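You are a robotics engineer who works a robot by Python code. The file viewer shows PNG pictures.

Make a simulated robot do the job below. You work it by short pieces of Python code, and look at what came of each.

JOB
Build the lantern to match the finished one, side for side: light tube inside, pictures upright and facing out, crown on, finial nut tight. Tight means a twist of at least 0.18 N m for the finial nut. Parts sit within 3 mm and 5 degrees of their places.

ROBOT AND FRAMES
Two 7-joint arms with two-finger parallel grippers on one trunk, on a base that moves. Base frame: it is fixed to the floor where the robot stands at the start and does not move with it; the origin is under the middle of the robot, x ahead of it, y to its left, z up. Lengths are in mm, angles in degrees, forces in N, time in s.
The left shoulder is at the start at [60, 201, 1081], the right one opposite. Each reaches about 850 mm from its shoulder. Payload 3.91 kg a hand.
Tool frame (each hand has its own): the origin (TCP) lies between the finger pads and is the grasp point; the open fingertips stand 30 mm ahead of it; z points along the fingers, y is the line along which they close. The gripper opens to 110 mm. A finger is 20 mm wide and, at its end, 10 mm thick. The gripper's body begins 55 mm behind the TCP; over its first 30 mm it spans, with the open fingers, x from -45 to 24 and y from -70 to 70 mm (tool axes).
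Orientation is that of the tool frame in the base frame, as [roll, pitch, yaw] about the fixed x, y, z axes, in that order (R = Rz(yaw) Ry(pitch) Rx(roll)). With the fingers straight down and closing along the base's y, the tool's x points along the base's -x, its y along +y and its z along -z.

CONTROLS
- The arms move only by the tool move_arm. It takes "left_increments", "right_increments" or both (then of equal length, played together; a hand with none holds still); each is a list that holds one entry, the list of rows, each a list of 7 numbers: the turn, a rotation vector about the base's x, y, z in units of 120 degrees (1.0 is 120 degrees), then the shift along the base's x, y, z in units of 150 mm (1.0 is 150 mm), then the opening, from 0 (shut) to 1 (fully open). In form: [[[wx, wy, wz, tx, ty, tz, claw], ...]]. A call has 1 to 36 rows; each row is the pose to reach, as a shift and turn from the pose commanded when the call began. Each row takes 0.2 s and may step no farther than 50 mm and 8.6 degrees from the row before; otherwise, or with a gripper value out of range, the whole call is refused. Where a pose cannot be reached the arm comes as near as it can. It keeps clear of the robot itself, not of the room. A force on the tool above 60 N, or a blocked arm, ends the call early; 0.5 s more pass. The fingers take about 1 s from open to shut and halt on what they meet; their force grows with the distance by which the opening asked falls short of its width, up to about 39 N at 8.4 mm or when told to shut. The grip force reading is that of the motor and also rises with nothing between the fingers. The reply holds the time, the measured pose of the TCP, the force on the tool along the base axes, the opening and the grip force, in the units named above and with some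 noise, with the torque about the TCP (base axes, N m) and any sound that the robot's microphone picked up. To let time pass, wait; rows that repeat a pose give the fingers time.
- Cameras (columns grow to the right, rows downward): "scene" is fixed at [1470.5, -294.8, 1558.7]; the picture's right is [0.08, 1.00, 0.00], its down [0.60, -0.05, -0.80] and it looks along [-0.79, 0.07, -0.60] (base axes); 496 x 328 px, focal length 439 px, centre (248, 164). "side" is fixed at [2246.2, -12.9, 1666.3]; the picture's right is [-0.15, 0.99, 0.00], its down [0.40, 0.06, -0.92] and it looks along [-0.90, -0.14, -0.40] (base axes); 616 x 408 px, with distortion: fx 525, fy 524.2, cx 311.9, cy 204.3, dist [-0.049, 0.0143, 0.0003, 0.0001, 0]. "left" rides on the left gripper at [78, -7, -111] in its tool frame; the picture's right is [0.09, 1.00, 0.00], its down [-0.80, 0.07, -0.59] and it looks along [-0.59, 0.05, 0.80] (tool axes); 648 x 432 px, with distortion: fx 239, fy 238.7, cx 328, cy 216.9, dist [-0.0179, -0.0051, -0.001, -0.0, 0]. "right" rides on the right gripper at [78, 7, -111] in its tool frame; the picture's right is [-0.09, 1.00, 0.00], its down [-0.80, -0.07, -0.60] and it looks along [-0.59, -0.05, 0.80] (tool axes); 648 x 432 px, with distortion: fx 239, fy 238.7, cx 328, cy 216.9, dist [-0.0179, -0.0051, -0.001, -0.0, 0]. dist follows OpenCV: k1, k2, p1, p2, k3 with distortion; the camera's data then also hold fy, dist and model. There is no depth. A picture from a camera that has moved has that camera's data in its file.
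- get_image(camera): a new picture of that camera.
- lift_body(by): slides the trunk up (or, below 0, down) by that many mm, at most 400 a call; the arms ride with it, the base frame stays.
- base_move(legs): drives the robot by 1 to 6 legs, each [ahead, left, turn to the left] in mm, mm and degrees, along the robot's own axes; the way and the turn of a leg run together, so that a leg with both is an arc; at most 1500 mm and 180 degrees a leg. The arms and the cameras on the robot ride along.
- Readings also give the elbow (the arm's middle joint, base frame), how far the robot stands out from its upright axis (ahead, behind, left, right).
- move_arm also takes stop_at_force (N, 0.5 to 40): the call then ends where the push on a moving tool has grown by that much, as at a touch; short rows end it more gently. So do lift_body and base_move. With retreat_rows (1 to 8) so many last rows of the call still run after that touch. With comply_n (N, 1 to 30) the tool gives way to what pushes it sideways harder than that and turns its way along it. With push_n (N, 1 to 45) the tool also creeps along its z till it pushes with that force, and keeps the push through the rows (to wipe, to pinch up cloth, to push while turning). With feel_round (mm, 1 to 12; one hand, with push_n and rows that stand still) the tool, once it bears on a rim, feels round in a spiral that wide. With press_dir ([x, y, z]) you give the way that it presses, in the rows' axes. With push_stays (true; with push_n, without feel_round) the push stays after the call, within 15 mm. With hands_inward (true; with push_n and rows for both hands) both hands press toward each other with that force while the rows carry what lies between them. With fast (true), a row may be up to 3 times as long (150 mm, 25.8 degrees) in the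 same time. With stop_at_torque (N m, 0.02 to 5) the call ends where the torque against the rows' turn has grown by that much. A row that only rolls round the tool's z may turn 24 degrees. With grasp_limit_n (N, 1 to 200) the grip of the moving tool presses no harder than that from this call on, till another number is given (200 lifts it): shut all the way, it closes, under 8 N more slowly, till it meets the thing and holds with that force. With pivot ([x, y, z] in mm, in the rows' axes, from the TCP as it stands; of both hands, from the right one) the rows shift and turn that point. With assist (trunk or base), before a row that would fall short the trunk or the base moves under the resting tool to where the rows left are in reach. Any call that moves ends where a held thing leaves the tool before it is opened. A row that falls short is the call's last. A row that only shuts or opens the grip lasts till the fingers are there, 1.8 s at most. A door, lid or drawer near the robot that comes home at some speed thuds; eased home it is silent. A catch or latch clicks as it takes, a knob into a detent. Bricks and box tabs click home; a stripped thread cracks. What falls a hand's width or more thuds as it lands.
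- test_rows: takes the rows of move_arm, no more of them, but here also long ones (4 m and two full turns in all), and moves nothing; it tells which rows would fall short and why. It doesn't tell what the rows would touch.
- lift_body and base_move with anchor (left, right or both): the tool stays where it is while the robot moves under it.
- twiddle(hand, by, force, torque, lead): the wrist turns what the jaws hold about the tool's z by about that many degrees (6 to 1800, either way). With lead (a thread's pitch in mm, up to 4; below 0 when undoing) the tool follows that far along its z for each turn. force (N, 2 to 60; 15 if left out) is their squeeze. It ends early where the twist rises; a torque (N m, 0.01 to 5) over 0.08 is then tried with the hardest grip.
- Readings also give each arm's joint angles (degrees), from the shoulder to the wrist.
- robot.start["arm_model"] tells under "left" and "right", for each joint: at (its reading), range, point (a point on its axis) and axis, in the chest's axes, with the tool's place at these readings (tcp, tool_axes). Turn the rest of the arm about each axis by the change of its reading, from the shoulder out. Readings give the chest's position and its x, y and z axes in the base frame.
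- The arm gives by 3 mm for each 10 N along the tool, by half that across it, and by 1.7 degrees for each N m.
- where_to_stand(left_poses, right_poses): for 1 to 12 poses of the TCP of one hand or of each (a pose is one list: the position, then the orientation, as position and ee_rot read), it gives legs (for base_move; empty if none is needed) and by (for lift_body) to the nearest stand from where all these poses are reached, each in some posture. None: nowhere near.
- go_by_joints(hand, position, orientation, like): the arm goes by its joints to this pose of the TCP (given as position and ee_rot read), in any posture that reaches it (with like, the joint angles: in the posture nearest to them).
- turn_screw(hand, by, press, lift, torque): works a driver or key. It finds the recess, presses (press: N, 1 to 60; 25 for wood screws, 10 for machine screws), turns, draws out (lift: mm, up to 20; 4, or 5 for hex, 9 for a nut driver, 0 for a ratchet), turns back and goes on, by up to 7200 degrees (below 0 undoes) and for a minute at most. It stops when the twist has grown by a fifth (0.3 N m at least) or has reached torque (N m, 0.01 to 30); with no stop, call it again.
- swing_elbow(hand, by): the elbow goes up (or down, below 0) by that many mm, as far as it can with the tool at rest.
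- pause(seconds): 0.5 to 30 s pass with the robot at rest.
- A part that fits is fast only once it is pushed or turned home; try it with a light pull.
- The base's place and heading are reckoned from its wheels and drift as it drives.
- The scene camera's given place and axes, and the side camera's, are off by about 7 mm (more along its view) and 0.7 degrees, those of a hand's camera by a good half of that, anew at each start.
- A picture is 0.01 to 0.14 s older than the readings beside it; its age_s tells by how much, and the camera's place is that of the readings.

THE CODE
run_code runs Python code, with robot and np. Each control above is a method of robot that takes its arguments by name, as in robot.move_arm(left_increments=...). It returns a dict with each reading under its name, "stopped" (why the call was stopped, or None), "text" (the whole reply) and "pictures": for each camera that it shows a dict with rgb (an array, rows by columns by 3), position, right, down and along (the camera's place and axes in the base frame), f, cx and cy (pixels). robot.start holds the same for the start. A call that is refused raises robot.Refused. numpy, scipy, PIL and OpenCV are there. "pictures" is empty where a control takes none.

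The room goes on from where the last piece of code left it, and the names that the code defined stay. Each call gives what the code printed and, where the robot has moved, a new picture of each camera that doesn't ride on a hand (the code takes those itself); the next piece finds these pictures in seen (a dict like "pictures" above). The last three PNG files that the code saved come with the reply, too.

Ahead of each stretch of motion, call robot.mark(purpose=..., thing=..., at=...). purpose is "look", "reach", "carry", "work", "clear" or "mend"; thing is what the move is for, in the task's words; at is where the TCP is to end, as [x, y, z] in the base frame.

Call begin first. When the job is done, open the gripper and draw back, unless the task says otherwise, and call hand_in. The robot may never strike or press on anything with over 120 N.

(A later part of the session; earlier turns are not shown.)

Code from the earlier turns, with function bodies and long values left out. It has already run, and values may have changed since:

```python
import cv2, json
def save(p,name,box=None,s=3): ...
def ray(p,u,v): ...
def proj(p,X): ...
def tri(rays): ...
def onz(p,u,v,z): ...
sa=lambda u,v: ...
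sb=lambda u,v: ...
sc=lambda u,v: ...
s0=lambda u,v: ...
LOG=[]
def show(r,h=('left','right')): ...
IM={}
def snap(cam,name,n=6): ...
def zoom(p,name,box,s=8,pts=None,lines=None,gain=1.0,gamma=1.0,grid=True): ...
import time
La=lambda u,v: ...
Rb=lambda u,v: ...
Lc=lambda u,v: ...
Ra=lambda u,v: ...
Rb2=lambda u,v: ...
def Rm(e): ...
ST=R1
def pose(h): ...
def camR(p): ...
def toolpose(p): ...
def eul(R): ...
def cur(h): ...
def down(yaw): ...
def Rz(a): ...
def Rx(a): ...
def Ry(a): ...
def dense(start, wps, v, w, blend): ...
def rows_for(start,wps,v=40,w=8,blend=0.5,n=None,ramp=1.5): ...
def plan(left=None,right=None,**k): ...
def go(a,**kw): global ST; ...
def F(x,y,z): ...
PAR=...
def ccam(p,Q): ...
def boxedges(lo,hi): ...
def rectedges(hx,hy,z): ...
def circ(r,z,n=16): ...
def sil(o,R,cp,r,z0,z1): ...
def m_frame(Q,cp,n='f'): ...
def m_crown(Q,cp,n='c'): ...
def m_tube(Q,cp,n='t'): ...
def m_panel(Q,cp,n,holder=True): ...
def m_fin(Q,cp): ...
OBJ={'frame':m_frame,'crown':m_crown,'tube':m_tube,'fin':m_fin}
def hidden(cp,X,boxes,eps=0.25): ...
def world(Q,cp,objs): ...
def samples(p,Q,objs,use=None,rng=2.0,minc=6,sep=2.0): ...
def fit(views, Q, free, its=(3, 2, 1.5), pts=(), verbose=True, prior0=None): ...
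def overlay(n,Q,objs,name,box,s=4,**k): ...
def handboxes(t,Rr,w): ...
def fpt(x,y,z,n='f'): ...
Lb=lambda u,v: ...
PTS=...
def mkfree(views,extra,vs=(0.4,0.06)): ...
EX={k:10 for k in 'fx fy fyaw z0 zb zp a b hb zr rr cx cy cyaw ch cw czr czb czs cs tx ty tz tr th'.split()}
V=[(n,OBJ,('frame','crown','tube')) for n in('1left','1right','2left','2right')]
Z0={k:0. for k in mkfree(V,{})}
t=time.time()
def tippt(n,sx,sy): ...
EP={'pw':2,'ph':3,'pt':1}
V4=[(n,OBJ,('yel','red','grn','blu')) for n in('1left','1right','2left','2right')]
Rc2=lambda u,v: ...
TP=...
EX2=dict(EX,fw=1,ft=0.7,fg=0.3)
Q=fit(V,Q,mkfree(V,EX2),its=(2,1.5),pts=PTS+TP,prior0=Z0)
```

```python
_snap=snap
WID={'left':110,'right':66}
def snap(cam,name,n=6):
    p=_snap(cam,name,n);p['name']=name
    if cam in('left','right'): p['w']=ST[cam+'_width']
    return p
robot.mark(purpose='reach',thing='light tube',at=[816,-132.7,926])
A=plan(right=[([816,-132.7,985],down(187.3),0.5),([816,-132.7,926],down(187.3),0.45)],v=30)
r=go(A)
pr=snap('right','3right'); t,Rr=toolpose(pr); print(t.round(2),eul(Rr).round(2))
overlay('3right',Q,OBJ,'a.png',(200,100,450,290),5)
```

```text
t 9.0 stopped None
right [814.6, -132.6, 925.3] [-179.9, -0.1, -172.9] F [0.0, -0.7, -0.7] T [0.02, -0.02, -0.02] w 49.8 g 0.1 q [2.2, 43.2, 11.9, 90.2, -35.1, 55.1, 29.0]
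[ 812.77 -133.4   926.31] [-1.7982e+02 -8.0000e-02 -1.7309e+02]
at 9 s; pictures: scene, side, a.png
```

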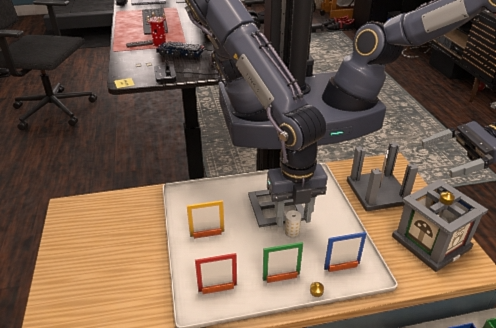

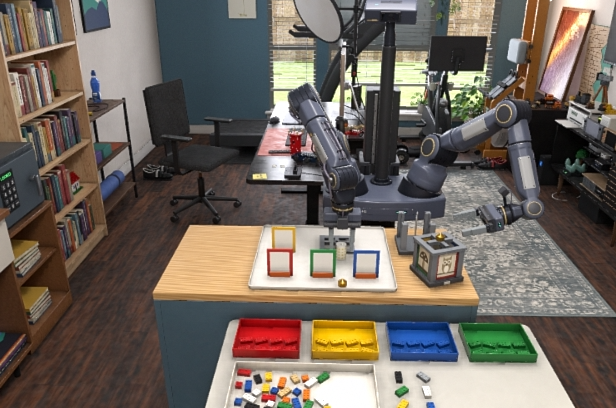

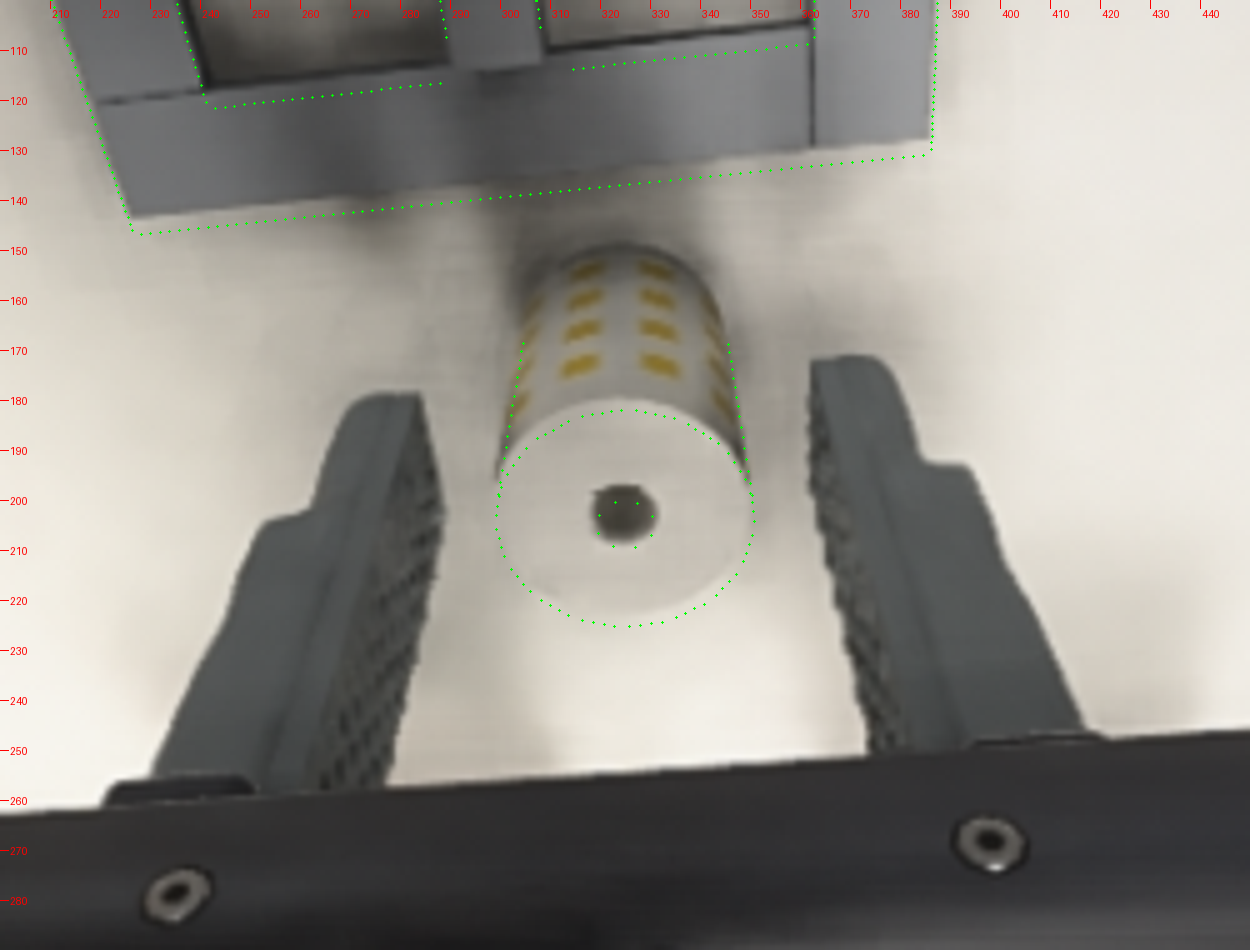

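```python
print(robot.get_image(camera='right')['pictures']['right'].keys(), IM['3right']['age_s'], IM['3right']['sd'])
def viewfree(n,st=3,sr=0.3): return {**{n+'_t'+k:st for k in 'xyz'},**{n+'_r'+k:sr for k in 'xyz'}}
Q3=fit([('3right',OBJ,('crown','tube','frame','grn','blu','yel'))],Q,viewfree('3right'),its=(4,3,2,1.5))
overlay('3right',Q3,OBJ,'a.png',(0,0,648,290),2.2)
print(ST['text'])
```

```text
dict_keys(['position', 'right', 'down', 'along', 'f', 'cx', 'cy', 'fy', 'dist', 'model', 'age_s', 'rgb']) 0.039 (array([0.00000000e+00, 0.00000000e+00, 2.27373675e-13]), array([0.00000000e+00, 0.00000000e+00, 1.11022302e-16]), np.float64(8.037025901037014))
3right/yel:90,0.81 3right/tube:79,0.45 3right/frame:40,0.16 3right/crown:455,0.33
3right_tx -0.96(0.18), 3right_ty 1.22(0.11), 3right_tz 0.08(0.07), 3right_rx -0.30(0.03), 3right_ry -0.96(0.07), 3right_rz 0.00(0.02)
time: 9.0
left_position: [677.4, 255.0, 950.8]
left_ee_rot: [-179.7, -75.1, -83.0]
left_contact_force: [-0.2, 0.6, -0.4]
left_ft_torque: [0.0, 0.02, 0.01]
left_width: 110.1
left_grip_force: 0.0
left_joint angles: [25.1, 44.5, -12.0, 95.7, 49.9, 86.3, 28.5]
left_elbow: [509.0, 384.1, 1275.0]
right_position: [814.6, -132.6, 925.3]
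right_ee_rot: [-179.9, -0.1, -172.9]
right_contact_force: [0.0, -0.7, -0.7]
right_ft_torque: [0.02, -0.02, -0.02]
right_width: 49.8
right_grip_force: 0.1
right_joint angles: [2.2, 43.2, 11.9, 90.2, -35.1, 55.1, 29.0]
right_elbow: [604.9, -283.6, 1308.5]
right joints allow a turn about the tool's z of: [210.0, -220.0]
trunk travel left (down, up): [-525.0, 65.0]
robot x, y, heading: [281.8, -26.0, 6.9]
stands out: [572.0, 287.0, 480.0, 366.0]
chest position: [283.4, -24.9, 1080.8]
chest axes: [[0.993, 0.1184, -0.0023], [-0.1184, 0.993, -0.0005], [0.0022, 0.0008, 1.0]]
at 9 s; pictures: a.png
```

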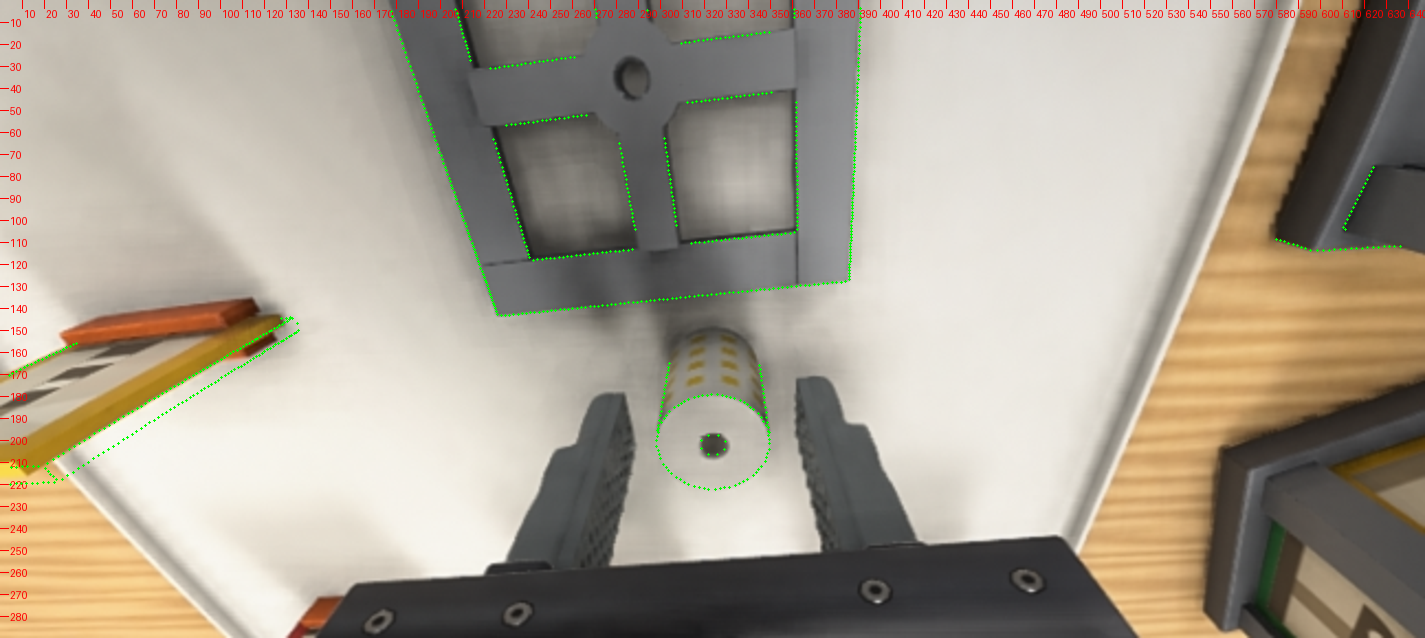

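```python
L=[robot.get_image(camera='right')['pictures']['right'] for i in range(10)]
g0=np.asarray(L[0]['rgb'],np.float32).mean(2)[0:145,150:420].copy()
for p in L:
    g=np.asarray(p['rgb'],np.float32).mean(2)[0:145,150:420].copy()
    M=np.eye(2,3,dtype=np.float32);cv2.findTransformECC(g0,g,M,cv2.MOTION_TRANSLATION)
    print(p['age_s'],p['position'],np.mean(p['rgb']).round(1),M[:,2].round(2))
Q3=fit([('3right',OBJ,('crown','tube','frame'))],Q,viewfree('3right'),its=(4,3,2,1.5))
V=[(n,OBJ,('frame','crown','tube')) for n in('1left','1right','2left','2right','3right')]
Q3=fit(V,Q3,mkfree(V,EX2,(1.0,0.15)),its=(2,1.5),pts=PTS+TP,prior0={**{k:0. for k in mkfree(V,{})},'ft':30,'fg':0,'fw':9})
```

```text
0.039 [ 734.1 -134.1 1036.6] 133.9 [-0. -0.]
0.039 [ 734.1 -134.1 1036.6] 133.3 [0. 0.]
0.039 [ 734.1 -134.1 1036.6] 122.7 [-0.  0.]
0.039 [ 734.1 -134.1 1036.6] 124.9 [-0.  0.]
0.039 [ 734.1 -134.1 1036.6] 134.2 [0. 0.]
0.039 [ 734.1 -134.1 1036.6] 135.4 [-0.  0.]
0.039 [ 734.1 -134.1 1036.6] 128.6 [-0.    0.01]
0.039 [ 734.1 -134.1 1036.6] 132.3 [0. 0.]
0.039 [ 734.1 -134.1 1036.6] 119.0 [0.   0.01]
0.039 [ 734.1 -134.1 1036.6] 137.0 [-0.  0.]
3right/tube:80,0.61 3right/frame:40,0.10 3right/crown:451,0.23
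3right_tx 2.02(0.37), 3right_ty 1.27(0.11), 3right_tz 0.36(0.07), 3right_rx -0.32(0.03), 3right_ry 0.01(0.13), 3right_rz 0.07(0.02)
1left/tube:42,0.25 1left/frame:271,0.19 1left/crown:316,0.14 1right/tube:23,0.27 1right/frame:468,0.22 1right/crown:236,0.31 2left/tube:18,0.89 2left/frame:483,0.27 2left/crown:126,0.17 2right/tube:27,0.29 2right/frame:352,0.17 2right/crown:353,0.37 3right/tube:82,0.30 3right/frame:41,0.10 3right/crown:449,0.23 2left/pt:2,0.51 2left/pt:2,0.36 2left/pt:2,1.63 1left/pt:2,0.13 1right/pt:2,0.19 2left/pt:2,0.55 2left/pt:2,1.09 1right/pt:2,0.31 1right/pt:2,0.10 1right/pt:2,0.06 1right/pt:2,0.35 2right/pt:2,0.28 2right/pt:2,0.35 2right/pt:2,0.11 2right/pt:2,1.45
l_tx 0.78(0.90), l_ty 1.80(0.88), l_tz 1.53(1.21), l_rx 0.01(0.11), l_ry -0.08(0.11), l_rz 0.05(0.12), r_tx 0.63(0.37), r_ty -0.28(0.21), r_tz -0.60(0.80), r_rx -0.51(0.09), r_ry -0.00(0.10), r_rz 0.01(0.11), fx 700.02(0.65), fy 94.94(0.70), fyaw 7.25(0.09), z0 861.62(0.92), zb 876.56(0.90), zp 966.07(0.83), a 51.71(0.14), b 34.03(0.10), hb 57.53(0.16), zr 985.87(0.88), rr 2.92(0.05), cx 732.50(0.63), cy -154.99(0.55), cyaw 7.45(0.09), ch 55.89(0.15), cw 40.23(0.11), czr 872.00(0.91), czb 863.62(0.92), czs 878.93(0.91), cs 5.83(0.04), tx 815.48(0.70), ty -133.06(0.55), tz 913.55(0.90), tr 16.04(0.08), th 4.24(0.15), fw 9.19(0.10), ft 29.72(0.63), fg 0.09(0.21), 1left_tx -0.81(0.83), 1left_ty -0.09(0.86), 1left_tz 0.11(0.80), 1left_rx -0.06(0.11), 1left_ry -0.08(0.11), 1left_rz -0.01(0.11), 1right_tx 0.30(0.63), 1right_ty 0.17(0.67), 1right_tz 0.10(0.67), 1right_rx 0.11(0.09), 1right_ry 0.01(0.10), 1right_rz -0.01(0.09), 2left_tx -0.26(0.85), 2left_ty -0.19(0.88), 2left_tz -0.76(0.79), 2left_rx -0.07(0.11), 2left_ry 0.01(0.11), 2left_rz -0.07(0.11), 2right_tx -0.54(0.56), 2right_ty -0.66(0.56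), 2right_tz 0.13(0.57), 2right_rx 0.15(0.09), 2right_ry 0.02(0.10), 2right_rz -0.02(0.09), 3right_tx 1.33(0.60), 3right_ty 0.79(0.57), 3right_tz 0.42(0.58), 3right_rx -0.18(0.09), 3right_ry -0.02(0.11), 3right_rz 0.03(0.09)
at 9 s; pictures: none, as the robot has not moved
```

```python
Q=Q3
def shiftrow(d,g,rv=(0,0,0)): return [*(np.array(rv,float)/120).tolist(),*(np.array(d,float)/150).tolist(),float(g)]
r=go({'right_increments':[[shiftrow((1.3,-0.3,0),0.45),shiftrow((1.3,-0.3,0),0)]]},grasp_limit_n=20)
pr=snap('right','4right')
assert 27<r['right_width']<34
robot.mark(purpose='carry',thing='light tube',at=[700,95,940])
A=plan(right=[([812,-125,1010],down(187.3),0),([770,-45,1075],down(187.3),0),([700,95,1075],down(187.3),0),([700,95,1058],down(187.3),0)],v=40,blend=0.5)
rows=np.array(A['right_increments'][0]);print((rows[:,3:6]*150+cur('right')[0]).round())
r=go(A)
pr=snap('right','5right');pl=snap('left','5left'); t,Rr=toolpose(pr); print(t.round(2),eul(Rr).round(2))
overlay('5right',Q,OBJ,'a.png',(200,30,450,270),5)
overlay('5left',Q,OBJ,'b.png',(240,0,410,130),7)
```

```text
t 10.4 stopped None
right [816.0, -133.9, 926.9] [179.9, -0.2, -172.7] F [0.1, -0.7, 1.6] T [-0.07, 0.05, 0.01] w 31.1 g 17.5 q [2.3, 43.4, 12.0, 89.7, -34.9, 55.6, 28.4]
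[[ 815. -132.  940.]
 [ 813. -128.  975.]
 [ 808. -118. 1010.]
 [ 796.  -94. 1035.]
 [ 781.  -66. 1057.]
 [ 766.  -36. 1072.]
 [ 749.   -2. 1075.]
 [ 731.   32. 1075.]
 [ 714.   66. 1075.]
 [ 702.   90. 1065.]
 [ 700.   95. 1058.]]
t 13.2 stopped stopped in row 11 (right hand): the held thing left the tool; the commanded pose is now the measured one
right [702.7, 92.2, 1060.8] [-179.8, -0.1, -172.4] F [0.7, -0.3, 0.3] T [0.0, 0.02, 0.02] w 16.5 g 0.1 q [-28.4, 43.3, 19.2, 80.8, -28.4, 74.8, 55.2]
[ 703.24   93.18 1062.04] [-1.7983e+02 -1.4000e-01 -1.7235e+02]
at 14 s; pictures: scene, side, a.png, b.png
```

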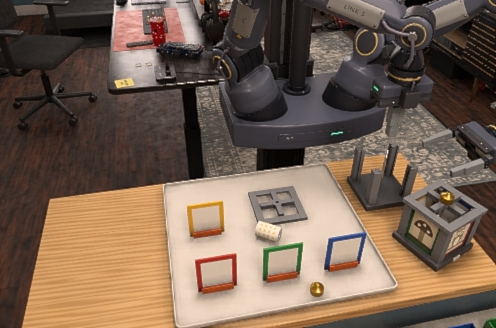

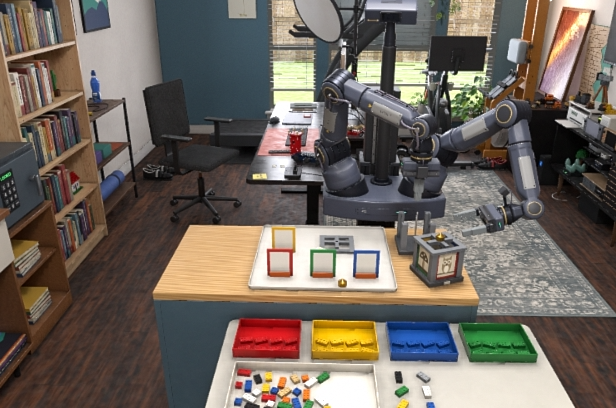

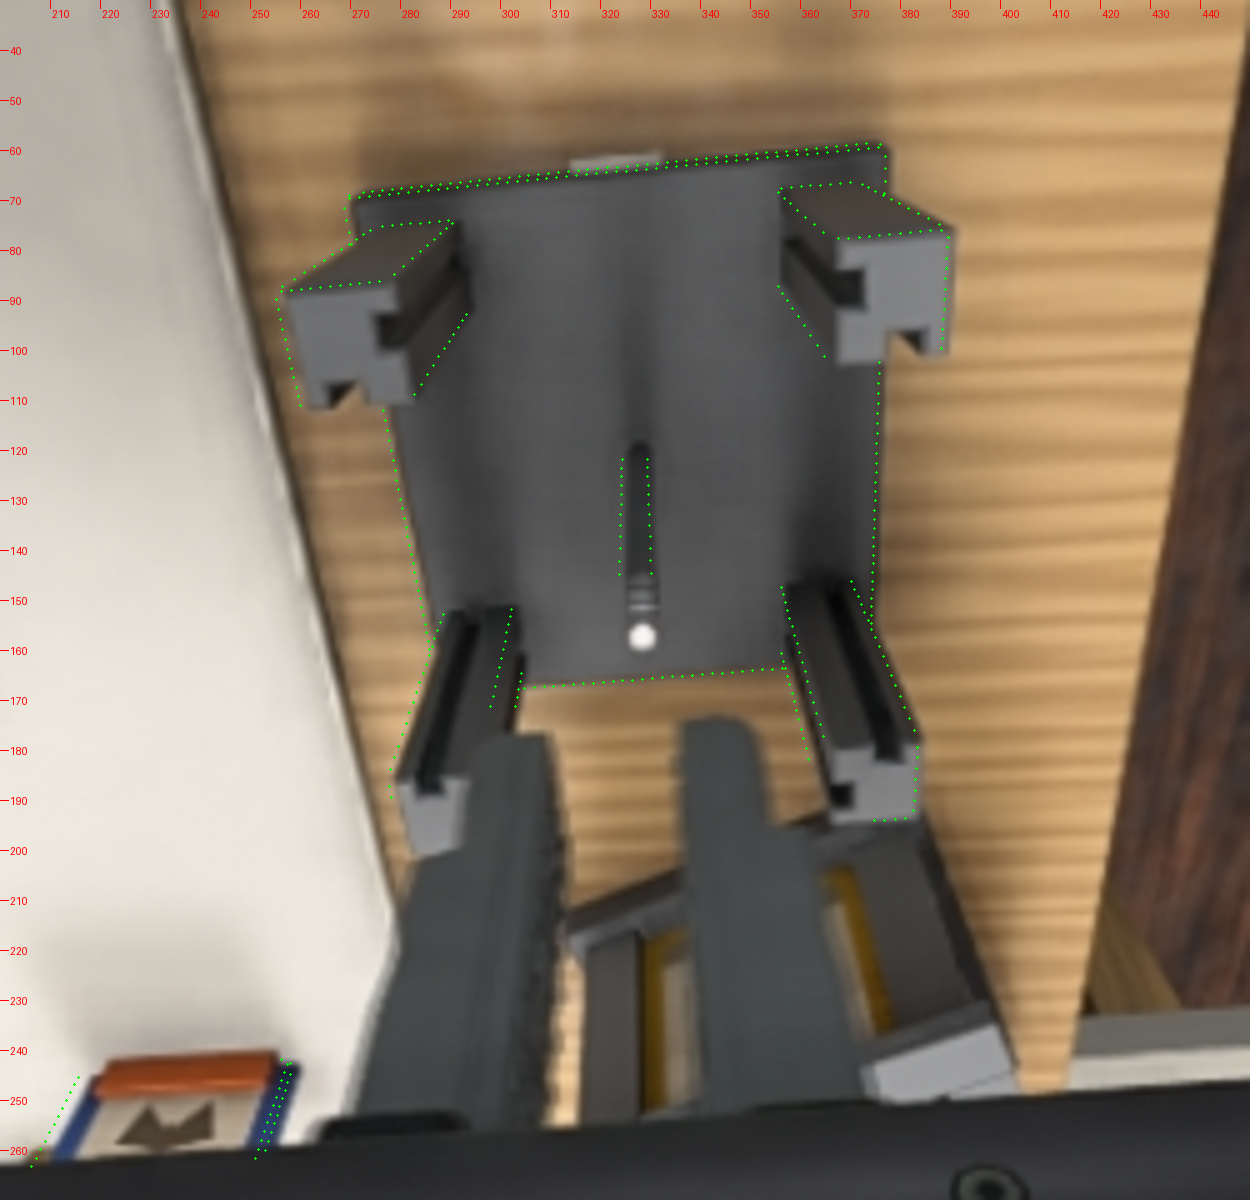

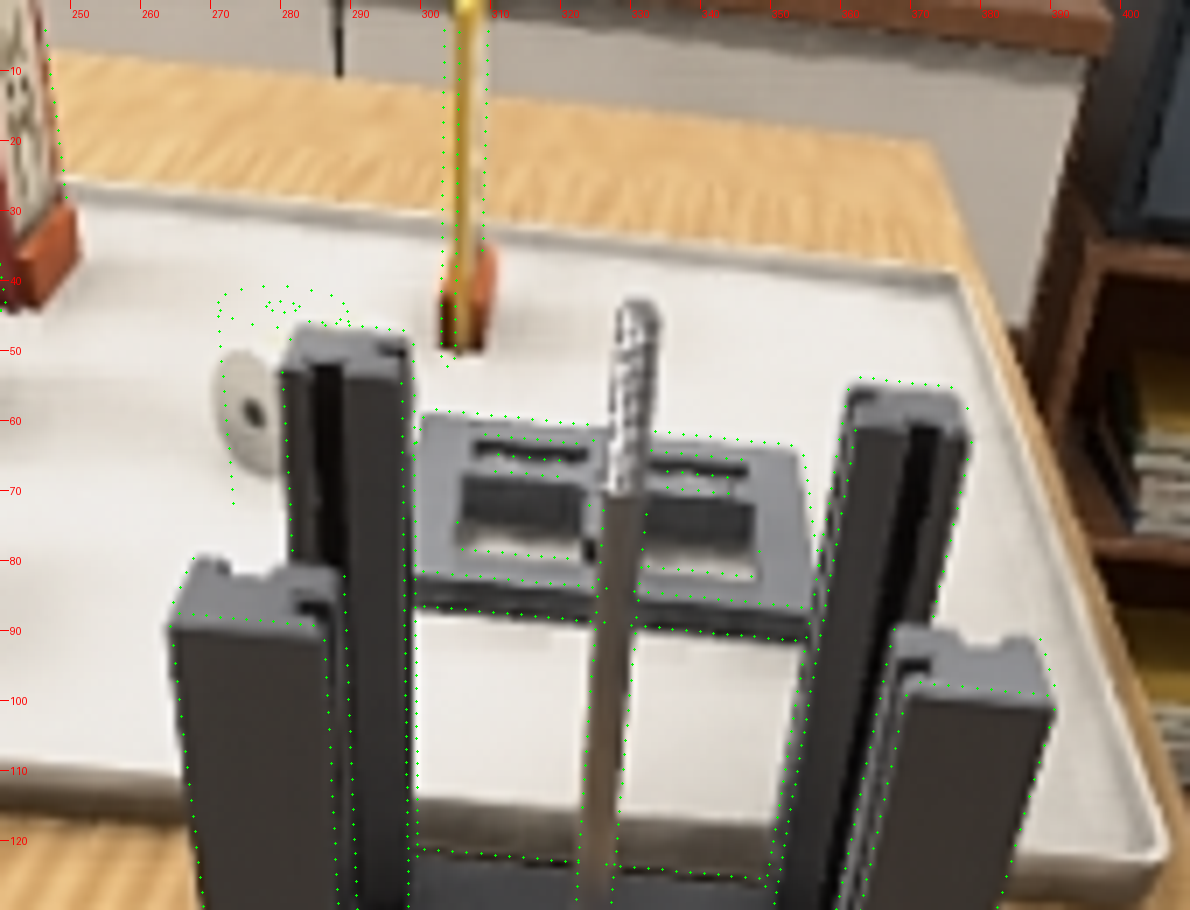

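```python
print(np.array(A['right_increments'][0]).round(3))
print(LOG[-2]['text']);print(LOG[-1]['text'])
zoom(IM['4right'],'a.png',(240,130,410,270),7)
ps=snap('scene','5scene');pd=snap('side','5side')
zoom(ps,'b.png',(180,175,380,305),7)
zoom(IM['5right'],'c.png',(0,60,300,290),4.5)
```

```text
[[ 0.000e+00 -0.000e+00  0.000e+00 -3.000e-03  9.000e-03  8.600e-02
   0.000e+00]
 [ 1.000e-03 -1.000e-03  1.000e-03 -1.300e-02  3.500e-02  3.200e-01
   0.000e+00]
 [ 1.000e-03 -2.000e-03  2.000e-03 -4.500e-02  1.020e-01  5.510e-01
   0.000e+00]
 [ 1.000e-03 -2.000e-03  2.000e-03 -1.290e-01  2.630e-01  7.180e-01
   0.000e+00]
 [ 1.000e-03 -2.000e-03  2.000e-03 -2.270e-01  4.490e-01  8.670e-01
   0.000e+00]
 [ 1.000e-03 -2.000e-03  2.000e-03 -3.300e-01  6.490e-01  9.700e-01
   0.000e+00]
 [ 1.000e-03 -2.000e-03  2.000e-03 -4.430e-01  8.750e-01  9.860e-01
   0.000e+00]
 [ 1.000e-03 -2.000e-03  2.000e-03 -5.590e-01  1.106e+00  9.870e-01
   0.000e+00]
 [ 1.000e-03 -2.000e-03  2.000e-03 -6.730e-01  1.335e+00  9.830e-01
   0.000e+00]
 [ 1.000e-03 -2.000e-03  2.000e-03 -7.520e-01  1.492e+00  9.230e-01
   0.000e+00]
 [ 1.000e-03 -2.000e-03  2.000e-03 -7.680e-01  1.525e+00  8.730e-01
   0.000e+00]]
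time: 10.4
left_position: [677.5, 255.0, 950.8]
left_ee_rot: [-179.7, -75.1, -83.0]
left_contact_force: [-0.2, 0.8, 0.0]
left_ft_torque: [0.02, 0.01, -0.01]
left_width: 110.1
left_grip_force: 0.0
left_joint angles: [25.1, 44.5, -12.0, 95.7, 49.9, 86.3, 28.6]
left_elbow: [509.0, 384.1, 1275.0]
right_position: [816.0, -133.9, 926.9]
right_ee_rot: [179.9, -0.2, -172.7]
right_contact_force: [0.1, -0.7, 1.6]
right_ft_torque: [-0.07, 0.05, 0.01]
right_width: 31.1
right_grip_force: 17.5
right_joint angles: [2.3, 43.4, 12.0, 89.7, -34.9, 55.6, 28.4]
right_elbow: [606.1, -285.0, 1309.7]
right joints allow a turn about the tool's z of: [210.0, -220.0]
trunk travel left (down, up): [-525.0, 65.0]
robot x, y, heading: [281.8, -26.0, 6.9]
stands out: [574.0, 287.0, 480.0, 366.0]
chest position: [283.3, -24.9, 1080.8]
chest axes: [[0.993, 0.1183, -0.0022], [-0.1183, 0.993, -0.0005], [0.0021, 0.0008, 1.0]]
time: 13.2
left_position: [677.4, 255.3, 950.8]
left_ee_rot: [-179.7, -75.1, -83.0]
left_contact_force: [0.3, 0.8, 0.4]
left_ft_torque: [0.01, 0.0, 0.02]
left_width: 110.1
left_grip_force: 0.0
left_joint angles: [25.0, 44.4, -12.0, 95.7, 49.9, 86.3, 28.6]
left_elbow: [509.0, 384.1, 1275.0]
right_position: [702.7, 92.2, 1060.8]
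right_ee_rot: [-179.8, -0.1, -172.4]
right_contact_force: [0.7, -0.3, 0.3]
right_ft_torque: [0.0, 0.02, 0.02]
right_width: 16.5
right_grip_force: 0.1
right_joint angles: [-28.4, 43.3, 19.2, 80.8, -28.4, 74.8, 55.2]
right_elbow: [566.1, -175.5, 1350.2]
right joints allow a turn about the tool's z of: [180.0, -250.0]
trunk travel left (down, up): [-525.0, 65.0]
robot x, y, heading: [281.8, -26.0, 6.9]
stands out: [498.0, 287.0, 480.0, 295.0]
chest position: [283.1, -24.4, 1080.3]
chest axes: [[0.993, 0.1184, -0.0021], [-0.1184, 0.993, -0.001], [0.0019, 0.0013, 1.0]]
heard: thud
stopped in row 11 (right hand): the held thing left the tool; the commanded pose is now the measured one
at 14 s; pictures: a.png, b.png, c.png
```

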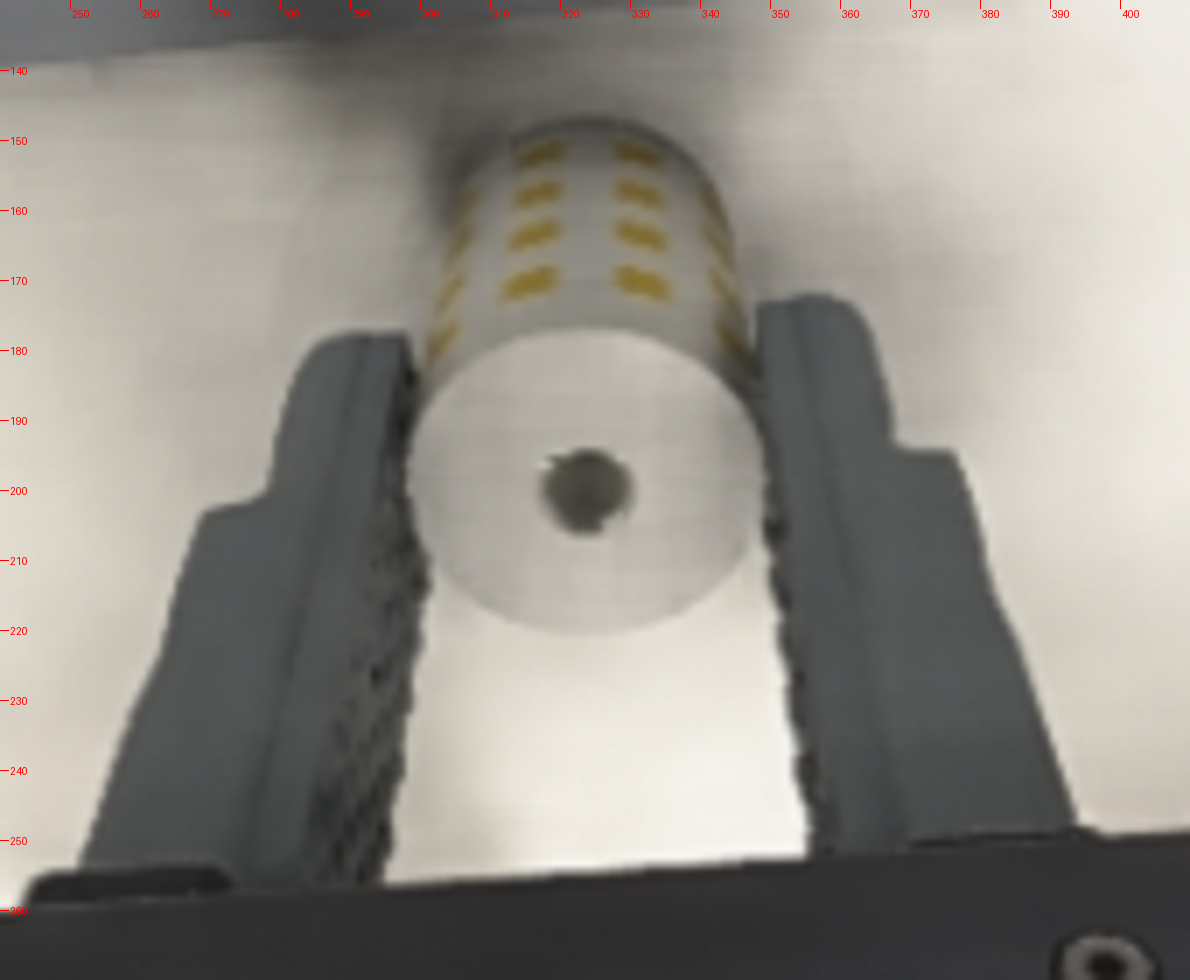

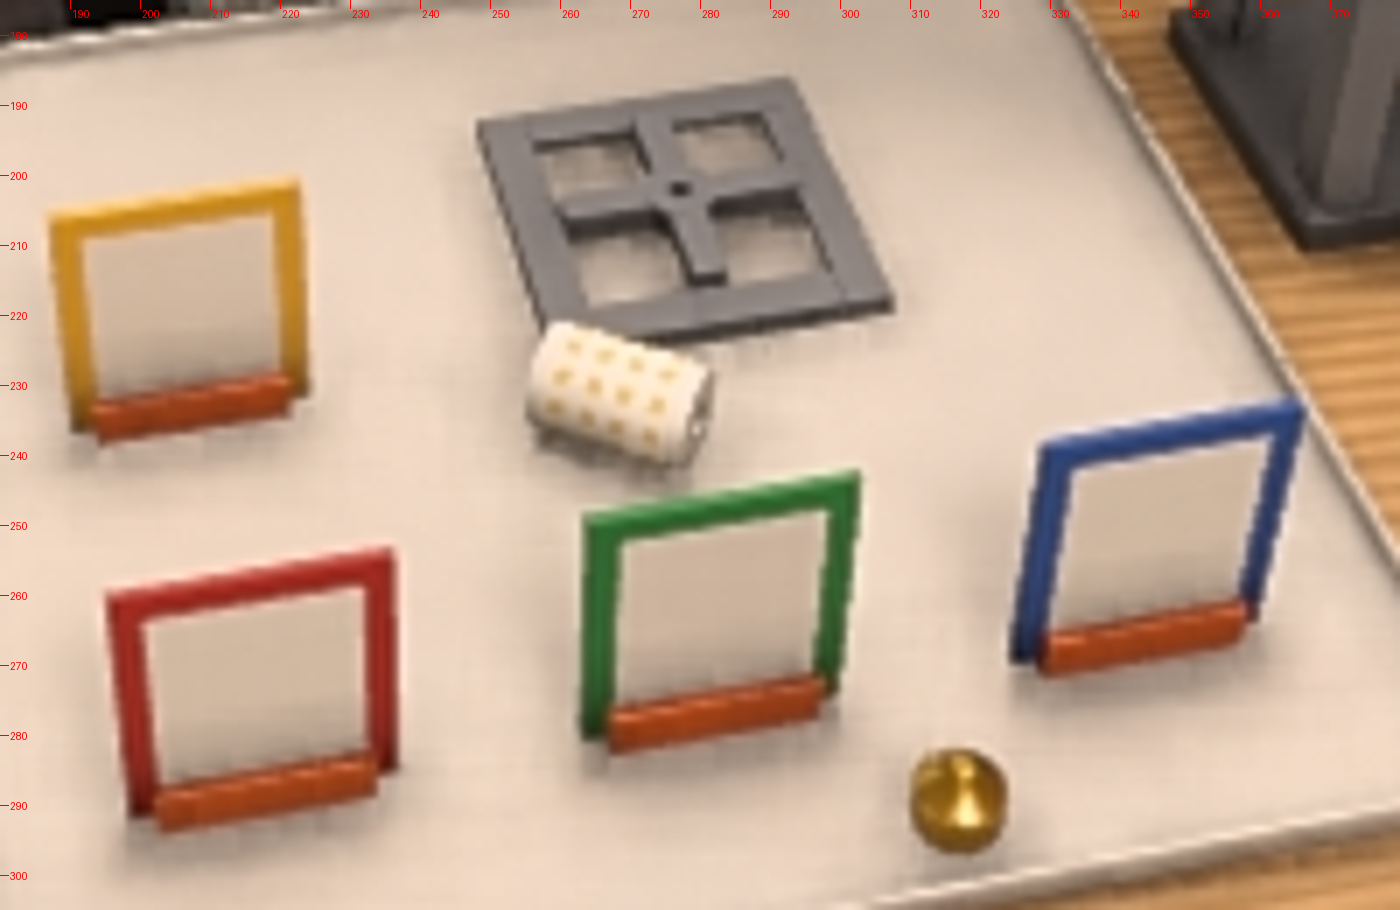

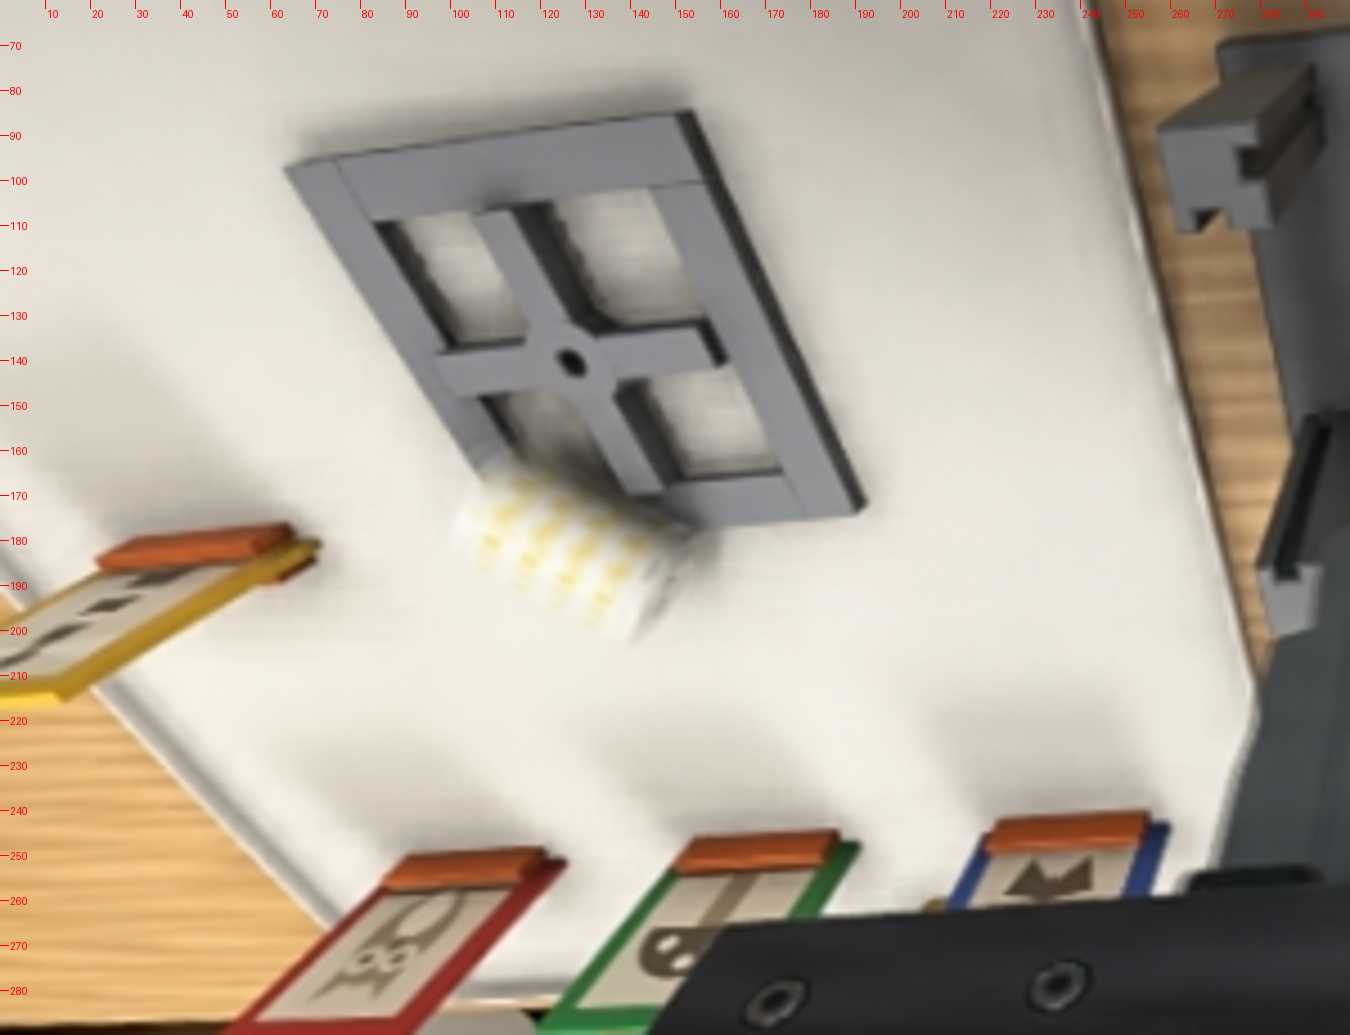

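```python
pr=snap('right','5bright');pl=snap('left','5bleft');ps=snap('scene','5scene');pd=snap('side','5side')
print(np.abs(pr['rgb']/pr['rgb'].mean()-IM['5right']['rgb']/IM['5right']['rgb'].mean())[150:210,90:170].mean(),pr['position'],IM['5right']['position'])
zoom(pr,'a.png',(85,140,185,220),12,gamma=2.0)
zoom(ps,'b.png',(330,0,496,200),6,gamma=0.6)
zoom(pd,'c.png',(360,90,550,260),7,gamma=0.7)
```

```text
0.3557146553965702 [ 624.2   89.5 1171.7] [ 624.7          91.48333333 1172.41666667]
at 14 s; pictures: a.png, b.png, c.png
```

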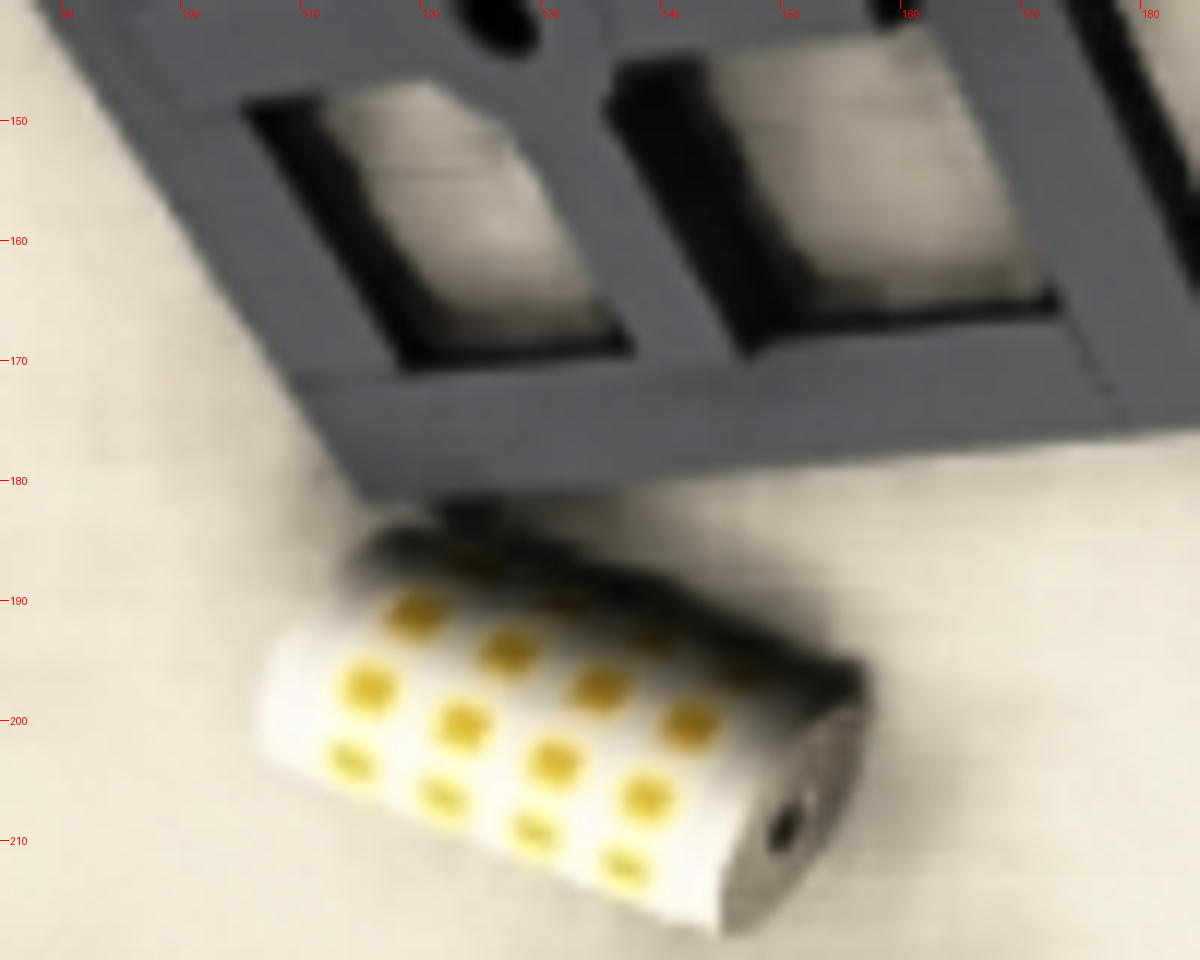

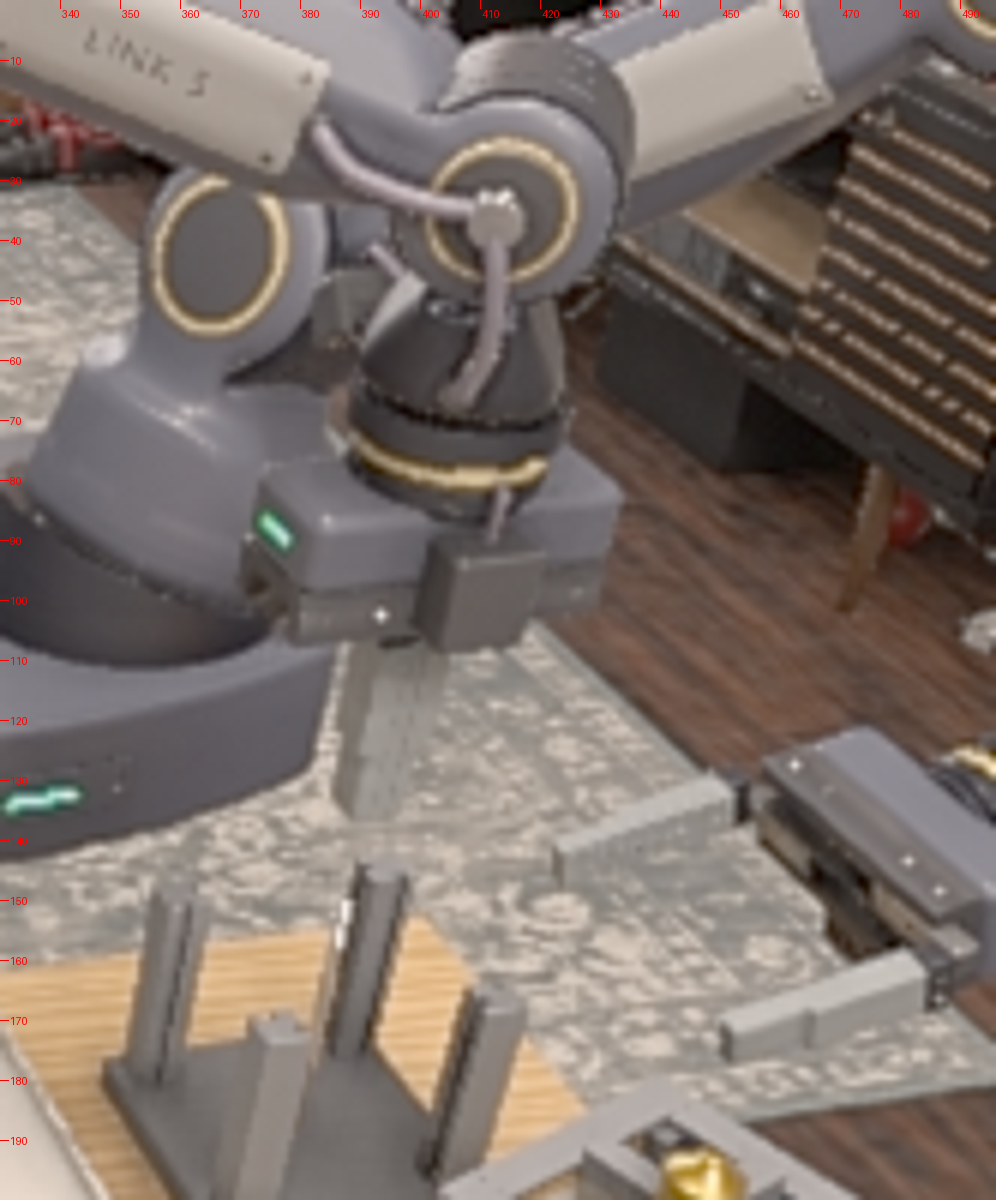

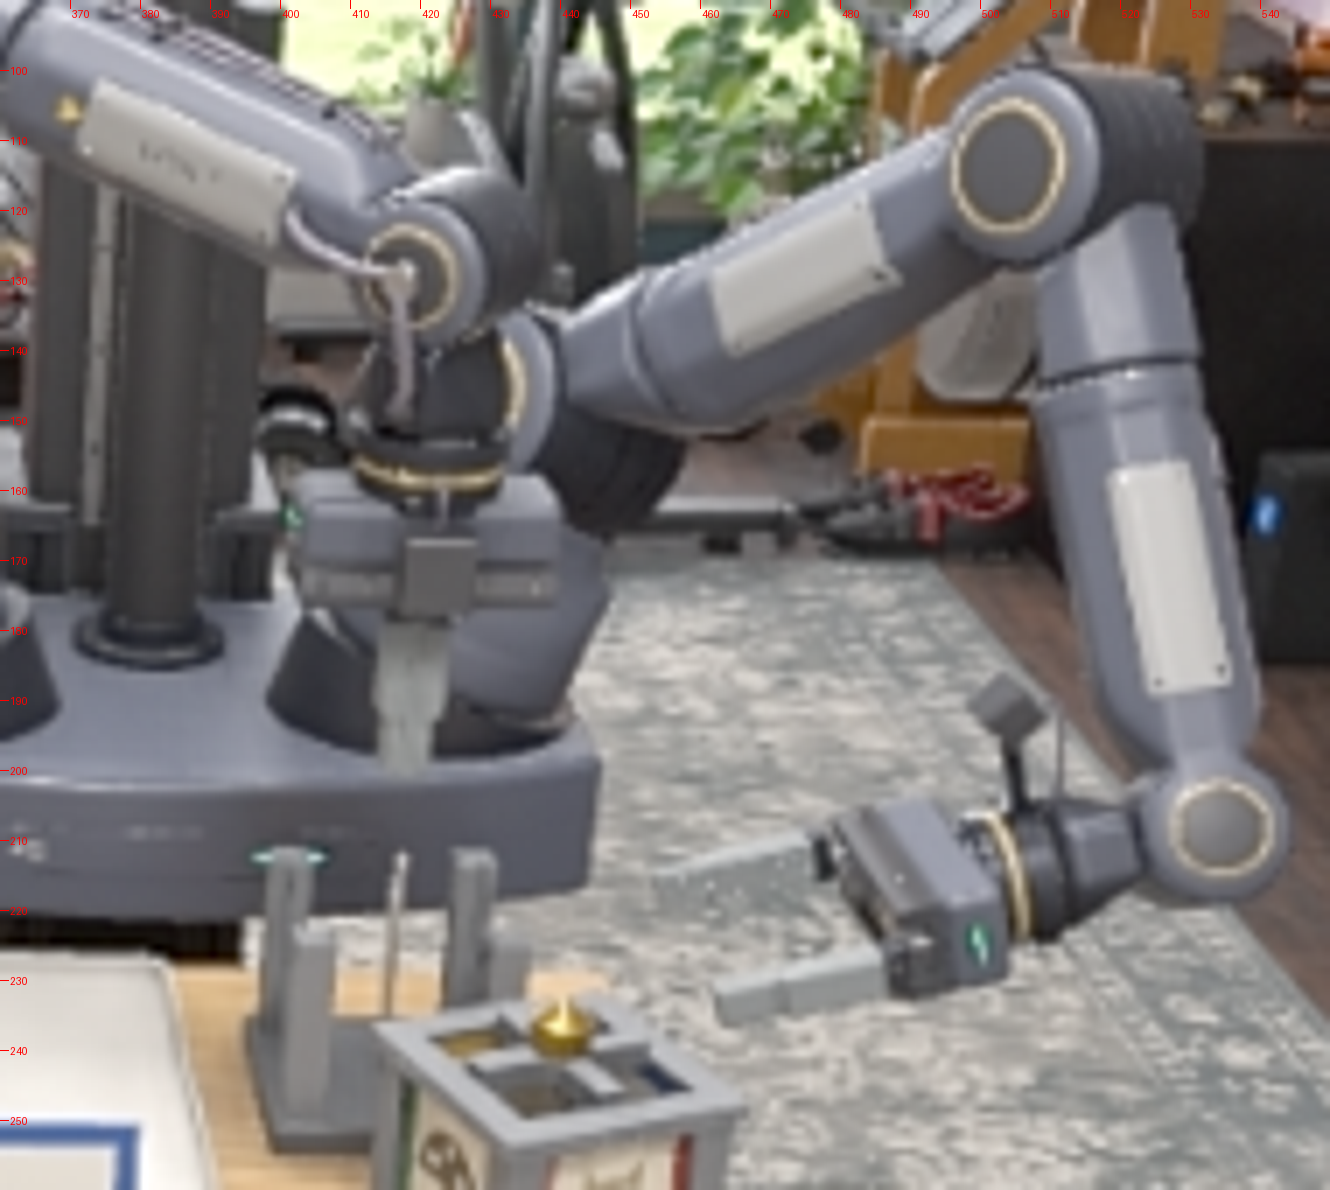

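```python
OB2={k:v for k,v in OBJ.items() if k!='tube'}
Q=fit([('5bright',OB2,('frame','crown'))],Q,viewfree('5bright'),its=(3,2,1.5))
Q=fit([('5bleft',OB2,('frame','crown'))],Q,viewfree('5bleft'),its=(3,2,1.5))
c=ccam(IM['5bright'],Q)
print('hole',onz(c,85+787/12,140+828/12,879.7))
def m_tubeL(Q,cp):
    o=np.array([Q['ux'],Q['uy'],Q['uz']]);R=Rz(Q['uyaw'])@Ry(90);r=Q['tr'];L=Q['uL']/2
    return o,R,[((-r*.7,-r*.7,-L),(r*.7,r*.7,L)),((-r*.92,-r*.38,-L),(r*.92,r*.38,L)),((-r*.38,-r*.92,-L),(r*.38,r*.92,L))],circ(r,L)+circ(r,-L)+sil(o,R,cp,r,-L,L)
h=onz(c,85+787/12,140+828/12,879.7)
Q.update(uyaw=64.,uL=50.,uz=879.7);Q['ux'],Q['uy']=h[:2]-25*np.array([np.cos(np.radians(64)),np.sin(np.radians(64))])
OB3=dict(OB2,tube=m_tubeL)
Q=fit([('5bright',OB3,('tube',)),('5bleft',OB3,('tube',))],Q,dict(ux=3,uy=3,uyaw=5,uz=0.5,uL=0.5),its=(3,2,1.5))
overlay('5bright',Q,OB3,'a.png',(85,140,185,220),12,gamma=2.0)
zoom(IM['5bleft'],'b.png',(255,35,305,80),20,gamma=2.0)
```

```text
5bright/frame:237,0.24 5bright/crown:334,0.18
5bright_tx -0.38(0.31), 5bright_ty 0.39(0.24), 5bright_tz -0.11(0.28), 5bright_rx -0.02(0.05), 5bright_ry -0.22(0.07), 5bright_rz 0.06(0.03)
5bleft/frame:501,0.29 5bleft/crown:129,0.17
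5bleft_tx 0.48(0.27), 5bleft_ty -1.26(0.14), 5bleft_tz 0.77(0.17), 5bleft_rx -0.01(0.02), 5bleft_ry 0.05(0.06), 5bleft_rz -0.12(0.05)
hole [ 834.44650384 -163.57426659  879.7       ]
5bright/tube:35,0.34 5bleft/tube:11,0.39
ux 821.98(0.43), uy -184.76(0.55), uyaw 62.22(1.16), uz 879.35(0.40), uL 50.06(0.40)
at 14 s; pictures: a.png, b.png
```

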